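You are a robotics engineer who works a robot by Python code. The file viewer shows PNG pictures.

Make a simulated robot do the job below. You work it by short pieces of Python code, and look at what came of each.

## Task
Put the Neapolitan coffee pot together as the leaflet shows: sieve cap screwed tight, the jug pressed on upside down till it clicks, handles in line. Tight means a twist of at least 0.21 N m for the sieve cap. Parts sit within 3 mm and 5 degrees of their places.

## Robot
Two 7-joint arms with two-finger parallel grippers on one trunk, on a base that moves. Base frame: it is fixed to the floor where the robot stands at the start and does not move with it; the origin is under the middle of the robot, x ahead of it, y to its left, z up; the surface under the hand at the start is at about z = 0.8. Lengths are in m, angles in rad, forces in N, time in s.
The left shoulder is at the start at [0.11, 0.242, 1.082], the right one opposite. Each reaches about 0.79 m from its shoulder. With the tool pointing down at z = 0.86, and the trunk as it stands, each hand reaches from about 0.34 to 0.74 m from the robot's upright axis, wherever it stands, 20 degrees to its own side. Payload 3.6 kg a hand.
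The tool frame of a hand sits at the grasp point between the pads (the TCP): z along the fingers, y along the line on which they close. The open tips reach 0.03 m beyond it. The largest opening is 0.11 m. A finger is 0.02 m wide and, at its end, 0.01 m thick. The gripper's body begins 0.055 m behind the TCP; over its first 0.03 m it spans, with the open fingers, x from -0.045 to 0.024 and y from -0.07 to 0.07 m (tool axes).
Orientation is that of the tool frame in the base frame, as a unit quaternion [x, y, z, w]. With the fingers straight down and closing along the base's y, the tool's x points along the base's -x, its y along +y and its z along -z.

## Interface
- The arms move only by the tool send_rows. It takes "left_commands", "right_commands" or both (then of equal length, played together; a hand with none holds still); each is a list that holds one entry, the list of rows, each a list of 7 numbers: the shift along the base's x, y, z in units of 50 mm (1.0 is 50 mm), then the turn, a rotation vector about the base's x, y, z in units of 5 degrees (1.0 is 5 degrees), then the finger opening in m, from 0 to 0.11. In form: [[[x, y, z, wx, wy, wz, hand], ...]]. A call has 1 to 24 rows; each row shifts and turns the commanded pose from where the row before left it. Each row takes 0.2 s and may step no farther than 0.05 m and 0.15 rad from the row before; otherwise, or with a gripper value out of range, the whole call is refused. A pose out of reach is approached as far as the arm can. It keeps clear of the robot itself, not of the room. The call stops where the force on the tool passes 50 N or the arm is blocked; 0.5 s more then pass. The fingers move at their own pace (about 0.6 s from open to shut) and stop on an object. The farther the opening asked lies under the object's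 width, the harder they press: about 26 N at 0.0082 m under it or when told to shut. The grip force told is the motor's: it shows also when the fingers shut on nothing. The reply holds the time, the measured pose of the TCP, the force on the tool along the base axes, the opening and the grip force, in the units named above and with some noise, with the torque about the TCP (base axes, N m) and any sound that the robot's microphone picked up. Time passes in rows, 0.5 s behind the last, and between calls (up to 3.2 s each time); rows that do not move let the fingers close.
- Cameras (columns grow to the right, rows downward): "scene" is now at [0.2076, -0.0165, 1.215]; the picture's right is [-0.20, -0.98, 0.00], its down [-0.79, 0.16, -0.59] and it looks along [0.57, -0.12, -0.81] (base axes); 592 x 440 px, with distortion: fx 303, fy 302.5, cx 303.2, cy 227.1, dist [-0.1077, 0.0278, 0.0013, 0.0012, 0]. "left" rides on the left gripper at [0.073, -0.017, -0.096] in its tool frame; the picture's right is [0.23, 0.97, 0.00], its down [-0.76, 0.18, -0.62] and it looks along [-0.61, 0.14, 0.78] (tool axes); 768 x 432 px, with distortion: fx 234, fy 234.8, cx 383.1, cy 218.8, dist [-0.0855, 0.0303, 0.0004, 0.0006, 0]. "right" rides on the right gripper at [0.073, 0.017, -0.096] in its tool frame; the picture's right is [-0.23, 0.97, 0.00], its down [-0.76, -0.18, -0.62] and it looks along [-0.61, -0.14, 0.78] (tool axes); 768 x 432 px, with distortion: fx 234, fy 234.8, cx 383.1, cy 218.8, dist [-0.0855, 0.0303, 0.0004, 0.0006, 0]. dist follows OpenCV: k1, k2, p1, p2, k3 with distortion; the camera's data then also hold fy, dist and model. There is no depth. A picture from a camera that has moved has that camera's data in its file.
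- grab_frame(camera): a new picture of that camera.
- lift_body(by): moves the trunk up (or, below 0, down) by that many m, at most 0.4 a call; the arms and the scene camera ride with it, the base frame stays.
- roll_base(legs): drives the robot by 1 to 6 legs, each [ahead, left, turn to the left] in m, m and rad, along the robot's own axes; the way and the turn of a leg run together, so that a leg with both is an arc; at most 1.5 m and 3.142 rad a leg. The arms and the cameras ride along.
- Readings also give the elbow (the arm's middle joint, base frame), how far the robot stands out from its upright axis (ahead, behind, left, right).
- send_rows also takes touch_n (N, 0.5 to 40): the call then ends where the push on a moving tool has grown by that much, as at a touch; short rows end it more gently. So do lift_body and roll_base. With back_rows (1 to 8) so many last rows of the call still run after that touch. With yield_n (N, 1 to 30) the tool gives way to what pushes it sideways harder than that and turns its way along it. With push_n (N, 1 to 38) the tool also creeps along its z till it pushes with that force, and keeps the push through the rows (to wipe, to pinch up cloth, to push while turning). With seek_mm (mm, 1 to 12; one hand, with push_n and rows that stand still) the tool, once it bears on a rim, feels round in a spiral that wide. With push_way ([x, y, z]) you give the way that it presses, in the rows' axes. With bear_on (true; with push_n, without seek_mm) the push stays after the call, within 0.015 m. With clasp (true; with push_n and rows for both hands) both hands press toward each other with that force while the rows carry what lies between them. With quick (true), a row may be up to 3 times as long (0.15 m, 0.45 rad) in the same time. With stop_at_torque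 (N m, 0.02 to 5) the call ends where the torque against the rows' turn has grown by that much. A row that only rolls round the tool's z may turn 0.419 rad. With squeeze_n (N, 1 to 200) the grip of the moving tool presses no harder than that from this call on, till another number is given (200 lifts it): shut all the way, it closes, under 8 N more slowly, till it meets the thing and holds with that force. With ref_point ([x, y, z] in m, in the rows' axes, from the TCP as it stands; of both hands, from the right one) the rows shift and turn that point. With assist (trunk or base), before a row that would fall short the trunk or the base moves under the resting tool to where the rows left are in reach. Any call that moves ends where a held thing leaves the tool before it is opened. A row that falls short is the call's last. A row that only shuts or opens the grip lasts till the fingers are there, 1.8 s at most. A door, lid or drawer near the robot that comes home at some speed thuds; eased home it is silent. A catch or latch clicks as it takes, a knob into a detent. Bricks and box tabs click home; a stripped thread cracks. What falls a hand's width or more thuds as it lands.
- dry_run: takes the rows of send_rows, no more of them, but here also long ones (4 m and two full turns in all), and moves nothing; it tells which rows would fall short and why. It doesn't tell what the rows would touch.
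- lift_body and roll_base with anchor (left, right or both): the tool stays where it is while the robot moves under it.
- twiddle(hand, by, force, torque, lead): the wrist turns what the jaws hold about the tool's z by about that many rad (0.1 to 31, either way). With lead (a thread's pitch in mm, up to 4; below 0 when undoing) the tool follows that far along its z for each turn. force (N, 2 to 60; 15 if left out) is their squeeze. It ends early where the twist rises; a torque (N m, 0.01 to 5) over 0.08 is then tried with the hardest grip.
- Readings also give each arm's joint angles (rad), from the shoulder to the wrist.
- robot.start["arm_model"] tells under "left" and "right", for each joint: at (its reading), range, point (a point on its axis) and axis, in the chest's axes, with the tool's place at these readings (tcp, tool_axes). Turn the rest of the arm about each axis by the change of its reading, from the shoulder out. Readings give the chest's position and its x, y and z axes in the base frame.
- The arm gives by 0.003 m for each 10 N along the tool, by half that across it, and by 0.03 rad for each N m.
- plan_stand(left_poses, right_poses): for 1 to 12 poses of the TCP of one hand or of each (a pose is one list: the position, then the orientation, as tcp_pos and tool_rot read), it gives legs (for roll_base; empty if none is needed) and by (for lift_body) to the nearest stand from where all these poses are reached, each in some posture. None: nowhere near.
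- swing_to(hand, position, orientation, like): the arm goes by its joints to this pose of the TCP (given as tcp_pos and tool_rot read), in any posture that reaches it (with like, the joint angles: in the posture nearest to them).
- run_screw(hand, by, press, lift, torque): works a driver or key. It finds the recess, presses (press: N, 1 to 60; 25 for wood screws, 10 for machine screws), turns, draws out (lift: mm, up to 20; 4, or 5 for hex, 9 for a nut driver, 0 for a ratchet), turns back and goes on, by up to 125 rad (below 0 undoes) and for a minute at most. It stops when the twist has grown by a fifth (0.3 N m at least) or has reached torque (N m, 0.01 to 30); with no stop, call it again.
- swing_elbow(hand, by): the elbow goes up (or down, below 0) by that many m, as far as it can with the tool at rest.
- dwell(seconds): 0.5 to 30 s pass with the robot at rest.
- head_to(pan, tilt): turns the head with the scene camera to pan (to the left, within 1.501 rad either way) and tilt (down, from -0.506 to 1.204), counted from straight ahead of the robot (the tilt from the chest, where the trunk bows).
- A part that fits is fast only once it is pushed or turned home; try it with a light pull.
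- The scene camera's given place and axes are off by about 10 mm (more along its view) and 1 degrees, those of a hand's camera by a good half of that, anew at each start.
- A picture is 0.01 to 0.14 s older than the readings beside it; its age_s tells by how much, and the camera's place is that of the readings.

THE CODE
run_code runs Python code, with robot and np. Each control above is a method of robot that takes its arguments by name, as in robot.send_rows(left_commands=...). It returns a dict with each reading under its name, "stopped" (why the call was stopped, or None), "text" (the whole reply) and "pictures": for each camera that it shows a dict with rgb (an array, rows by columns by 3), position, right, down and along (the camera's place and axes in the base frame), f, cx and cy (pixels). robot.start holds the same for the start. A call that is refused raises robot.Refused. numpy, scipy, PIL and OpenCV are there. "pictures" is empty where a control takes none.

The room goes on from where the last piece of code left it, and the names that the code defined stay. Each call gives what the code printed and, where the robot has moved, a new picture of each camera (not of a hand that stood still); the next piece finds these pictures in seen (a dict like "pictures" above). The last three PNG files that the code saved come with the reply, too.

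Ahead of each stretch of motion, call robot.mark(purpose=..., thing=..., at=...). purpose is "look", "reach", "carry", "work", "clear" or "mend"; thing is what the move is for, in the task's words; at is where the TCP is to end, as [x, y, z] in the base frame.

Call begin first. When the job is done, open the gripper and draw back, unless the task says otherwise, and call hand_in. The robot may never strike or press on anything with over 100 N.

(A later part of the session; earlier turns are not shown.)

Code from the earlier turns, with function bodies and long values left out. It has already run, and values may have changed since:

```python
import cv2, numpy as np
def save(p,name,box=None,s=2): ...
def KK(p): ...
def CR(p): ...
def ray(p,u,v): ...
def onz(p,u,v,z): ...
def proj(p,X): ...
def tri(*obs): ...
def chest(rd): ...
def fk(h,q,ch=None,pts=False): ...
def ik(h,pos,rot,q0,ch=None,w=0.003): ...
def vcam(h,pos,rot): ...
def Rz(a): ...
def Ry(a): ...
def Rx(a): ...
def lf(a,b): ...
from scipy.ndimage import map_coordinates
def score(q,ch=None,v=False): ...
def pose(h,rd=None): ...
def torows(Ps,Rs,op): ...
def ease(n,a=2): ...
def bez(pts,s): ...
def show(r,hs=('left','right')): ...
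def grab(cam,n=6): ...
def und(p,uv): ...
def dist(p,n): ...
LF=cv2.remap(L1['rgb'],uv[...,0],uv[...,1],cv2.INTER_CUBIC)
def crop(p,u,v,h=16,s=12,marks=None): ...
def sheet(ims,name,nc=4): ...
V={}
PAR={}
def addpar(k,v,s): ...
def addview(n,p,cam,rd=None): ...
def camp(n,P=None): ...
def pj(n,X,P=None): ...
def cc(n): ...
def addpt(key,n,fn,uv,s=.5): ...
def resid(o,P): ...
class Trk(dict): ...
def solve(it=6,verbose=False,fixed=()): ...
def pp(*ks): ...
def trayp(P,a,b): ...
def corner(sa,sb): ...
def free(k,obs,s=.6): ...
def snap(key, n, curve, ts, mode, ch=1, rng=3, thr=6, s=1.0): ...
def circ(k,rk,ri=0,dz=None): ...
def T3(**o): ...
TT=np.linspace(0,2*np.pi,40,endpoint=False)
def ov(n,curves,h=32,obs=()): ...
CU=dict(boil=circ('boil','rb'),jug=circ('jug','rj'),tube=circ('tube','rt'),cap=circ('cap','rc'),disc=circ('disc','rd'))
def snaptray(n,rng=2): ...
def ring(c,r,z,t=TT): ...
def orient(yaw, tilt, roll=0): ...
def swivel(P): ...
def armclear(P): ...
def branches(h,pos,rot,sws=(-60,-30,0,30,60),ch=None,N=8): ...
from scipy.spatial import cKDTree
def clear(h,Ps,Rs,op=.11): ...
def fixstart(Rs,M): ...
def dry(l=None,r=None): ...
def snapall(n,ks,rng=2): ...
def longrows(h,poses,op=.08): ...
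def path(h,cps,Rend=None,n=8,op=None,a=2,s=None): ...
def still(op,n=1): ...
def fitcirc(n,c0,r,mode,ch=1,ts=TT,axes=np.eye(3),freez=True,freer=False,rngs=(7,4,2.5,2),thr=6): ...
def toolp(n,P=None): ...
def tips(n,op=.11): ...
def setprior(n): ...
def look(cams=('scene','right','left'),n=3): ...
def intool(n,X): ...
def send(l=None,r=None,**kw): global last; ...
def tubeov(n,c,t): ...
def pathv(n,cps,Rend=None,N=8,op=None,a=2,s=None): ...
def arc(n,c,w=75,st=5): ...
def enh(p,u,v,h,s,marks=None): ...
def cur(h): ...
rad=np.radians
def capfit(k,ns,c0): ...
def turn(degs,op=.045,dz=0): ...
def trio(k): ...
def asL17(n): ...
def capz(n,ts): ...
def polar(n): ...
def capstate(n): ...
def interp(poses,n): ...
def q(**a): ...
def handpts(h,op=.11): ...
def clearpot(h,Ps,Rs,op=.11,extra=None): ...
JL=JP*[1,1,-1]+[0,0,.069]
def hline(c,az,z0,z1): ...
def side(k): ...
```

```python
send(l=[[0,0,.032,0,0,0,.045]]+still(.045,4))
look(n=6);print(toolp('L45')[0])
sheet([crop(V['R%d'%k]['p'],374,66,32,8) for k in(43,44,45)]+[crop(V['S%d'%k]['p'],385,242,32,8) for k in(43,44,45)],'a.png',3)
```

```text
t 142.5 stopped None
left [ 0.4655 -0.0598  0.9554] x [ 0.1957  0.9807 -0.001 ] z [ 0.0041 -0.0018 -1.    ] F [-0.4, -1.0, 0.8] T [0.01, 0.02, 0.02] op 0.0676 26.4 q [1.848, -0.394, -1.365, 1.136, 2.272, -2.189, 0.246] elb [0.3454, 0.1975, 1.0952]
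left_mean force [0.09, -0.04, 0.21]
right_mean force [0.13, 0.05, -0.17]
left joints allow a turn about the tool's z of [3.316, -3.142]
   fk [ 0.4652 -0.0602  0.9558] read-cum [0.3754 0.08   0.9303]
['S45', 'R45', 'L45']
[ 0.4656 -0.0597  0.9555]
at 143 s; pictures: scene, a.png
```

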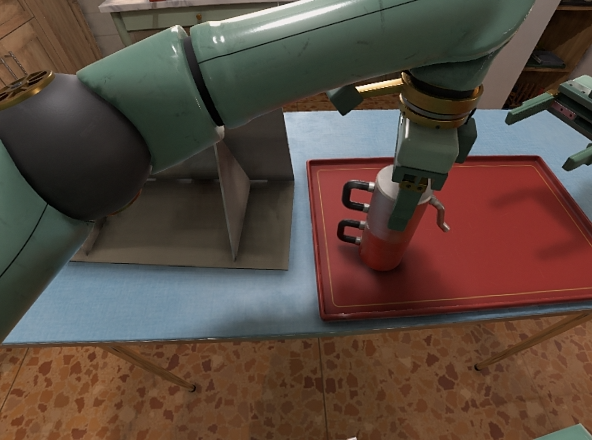

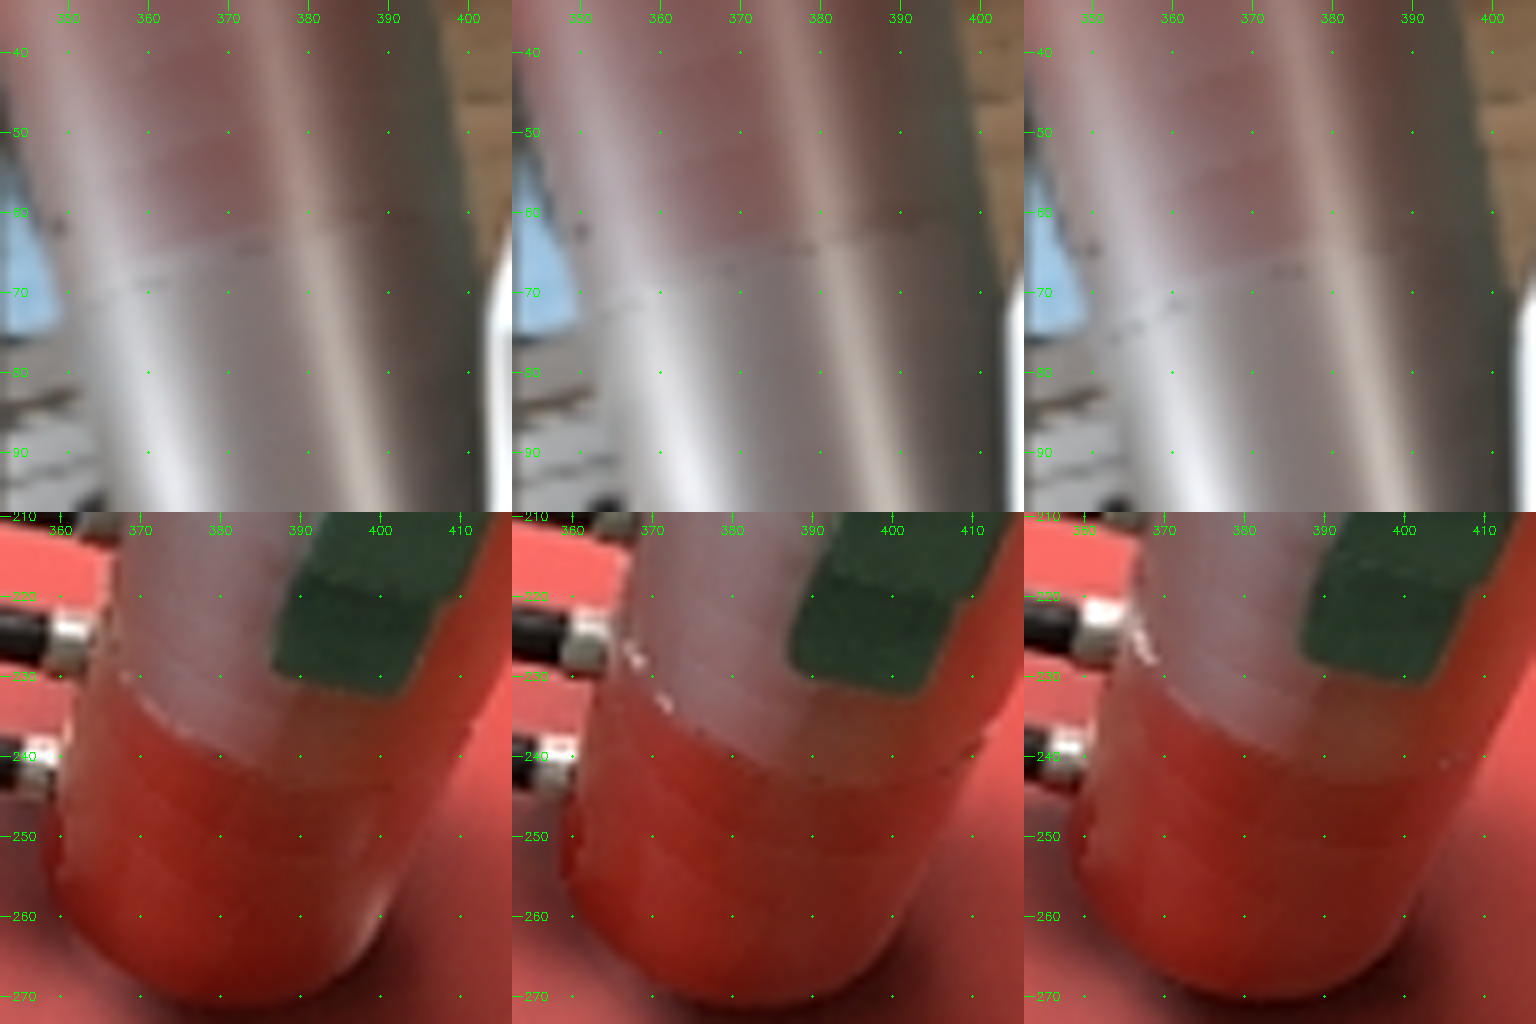

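```python
send(l=[[0,0,-.034,0,0,0,.045]]*2+still(.045,2))
robot.mark(purpose='clear',thing='jug',at=[.41,-.04,1.07])
send(l=still(.096))
p,M=pose('left')
rl=path('left',[p+[0,0,.07],p+[-.01,.004,.11],[.41,-.04,1.07]],Rz(-40)@Ry(-20)@Rz(40)@M,11,.096)
print(clear('left',path.Ps,path.Rs,.096))
JW=cKDTree(p+JL@M.T);c=[round(float(JW.query(a+handpts('left',.096)@b.T)[0].min()),3) for a,b in zip(path.Ps,path.Rs)];print(c)
d=q(left=rl);print(d)
if 'every row' in d and min(c)>.008:
    send(l=rl);look(n=5)
```

```text
t 143.4 stopped None
left [ 0.4651 -0.0601  0.9515] x [ 0.1957  0.9807 -0.001 ] z [ 0.0041 -0.0018 -1.    ] F [0.3, 1.1, -0.2] T [0.0, 0.04, 0.01] op 0.0676 26.3 q [1.841, -0.396, -1.368, 1.136, 2.264, -2.183, 0.244] elb [0.3465, 0.1993, 1.0916]
left_mean force [-0.01, -0.03, 0.27]
right_mean force [0.36, 0.06, 0.33]
left joints allow a turn about the tool's z of [3.316, -3.142]
   fk [ 0.4647 -0.0614  0.9528] read-cum [0.375  0.0797 0.9298]
t 144.6 stopped None
left [ 0.4652 -0.0602  0.951 ] x [ 0.1914  0.9815 -0.0013] z [ 0.0013 -0.0015 -1.    ] F [0.4, 0.3, 0.9] T [-0.01, -0.03, -0.01] op 0.0958 0.1 q [1.841, -0.396, -1.368, 1.134, 2.264, -2.182, 0.246] elb [0.3465, 0.1993, 1.0916]
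left_mean force [-0.09, -0.31, -0.26]
right_mean force [0.12, 0.13, -0.01]
left joints allow a turn about the tool's z of [3.316, -3.142]
   fk [ 0.465  -0.0612  0.9528] read-cum [0.3751 0.0796 0.9293]
[0.043 0.042 0.043 0.049 0.059 0.065 0.072 0.079 0.087 0.095 0.101 0.104]
[0.016, 0.015, 0.015, 0.016, 0.025, 0.038, 0.05, 0.061, 0.072, 0.082, 0.089, 0.092]
every row is in reach
t 147.3 stopped None
left [ 0.409  -0.0384  1.0693] x [ 0.2099  0.963  -0.1691] z [ 0.2602 -0.2218 -0.9398] F [-0.6, 0.0, -0.4] T [-0.01, -0.02, 0.0] op 0.0958 0.0 q [2.007, -0.152, -1.178, 1.677, 2.225, -2.073, 0.503] elb [0.3429, 0.2741, 1.1493]
left joints allow a turn about the tool's z of [4.014, -3.316]
   fk [ 0.4092 -0.0394  1.0714] read-cum [0.3741 0.0812 0.9286]
['S46', 'R46', 'L46']
at 147 s; pictures: scene, left
```

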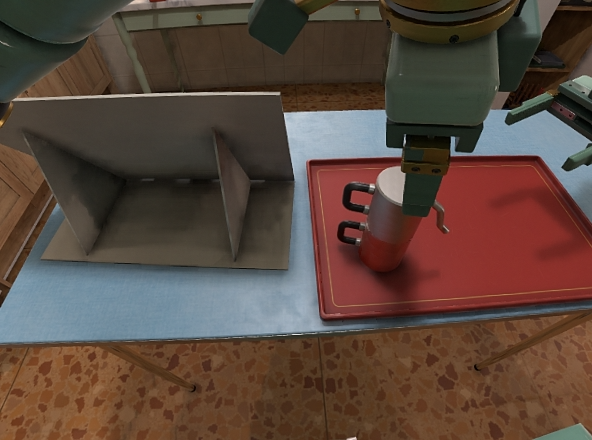

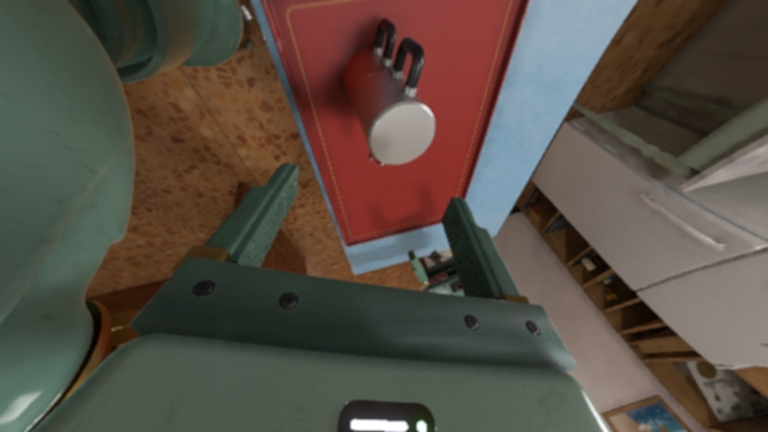

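```python
addpar('jf',[.4648,-.0605,.958],.01);CU['jf']=circ('jf','rjt')
for it in range(4):
    for n in('S46','R46','L46'): snaptray(n)
    snap('jf','L46',CU['jf'],TT,'down',[0,0,1],3,4);snap('jf','S46',CU['jf'],rad(np.r_[20:140:5]),'down',[0,0,1],2,4);solve(2)
pp('jf','T4');print('expected top',PAR['T4'][2]+PAR['rfl'][1]+PAR['jug'][2]-PAR['tray'][2])
def haz(n,c,z0,z1):
    im=cv2.GaussianBlur(V[n]['p']['rgb'][...,0].astype(float)-V[n]['p']['rgb'][...,1],(0,0),2.5);az=np.arange(70,88,.1)
    return az[np.argmin([map_coordinates(im,pj(n,hline(c,a,z0,z1)[[2,3,4,5,6,7,8,9,10,11,12,15,16,17,18,19]]).T[::-1],order=1).mean() for a in az])]
c=PAR['jf']
for n in('L46','S46'): print(n,haz(n,c,.8215,.8625),haz(n,c,.9002,.9412))
X=np.vstack([hline(c,78.5,.8215,.8625),hline(c,78.5,.9002,.9412)])
sheet([crop(V['L46']['p'],395,92,80,4,pj('L46',X)),crop(V['S46']['p'],395,215,80,4,pj('S46',X)),np.ascontiguousarray(crop(V['R46']['p'],380,80,80,4)[::-1,::-1]),cv2.resize(LF[660:1130,450:920],(640,640))],'a.png',2)
print('leaflet corner',pj('S46',PAR['lftop']),pj('S46',PAR['lfbase']))
```

```text
jf [ 0.4654 -0.0612  0.9586] +- [0.0007 0.0006 0.001 ]
T4 [ 0.4648 -0.06    0.909 ] +- [0.0004 0.0004 0.0002]
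expected top 0.9576904016527218
L46 80.4999999999994 79.89999999999944
S46 79.79999999999944 80.39999999999941
leaflet corner [[279.7455  91.1411]] [[287.4342 269.5731]]
at 147 s; pictures: a.png
```

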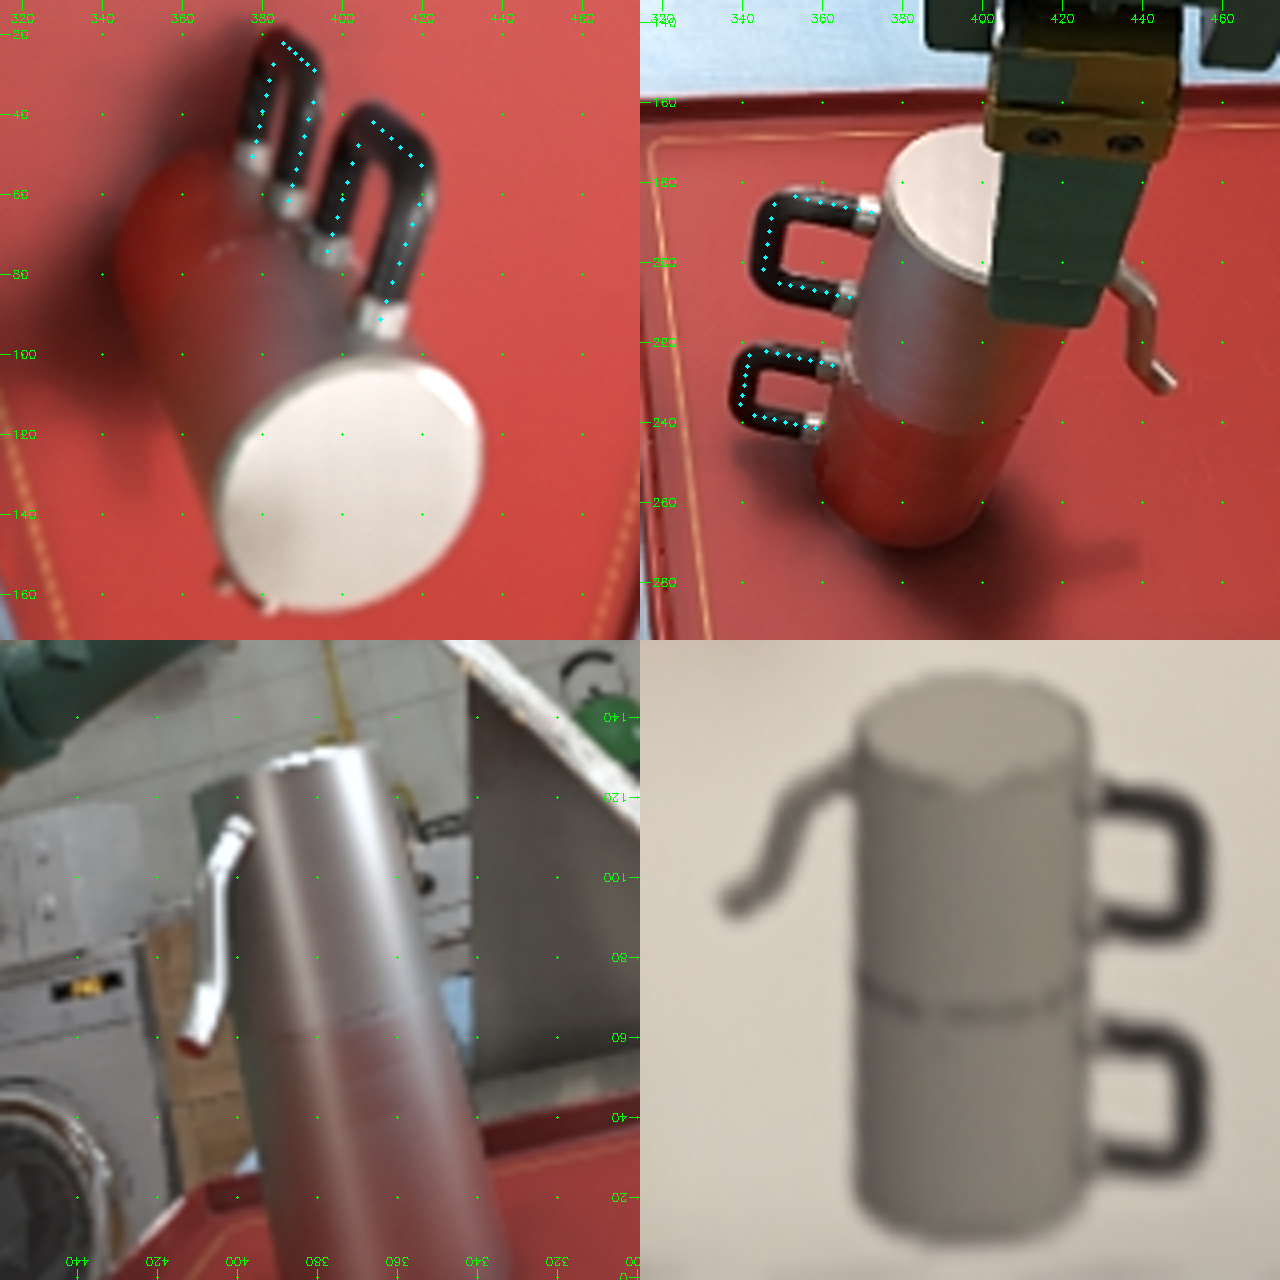

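Request:
hand_in()

```text
Handed in.
```

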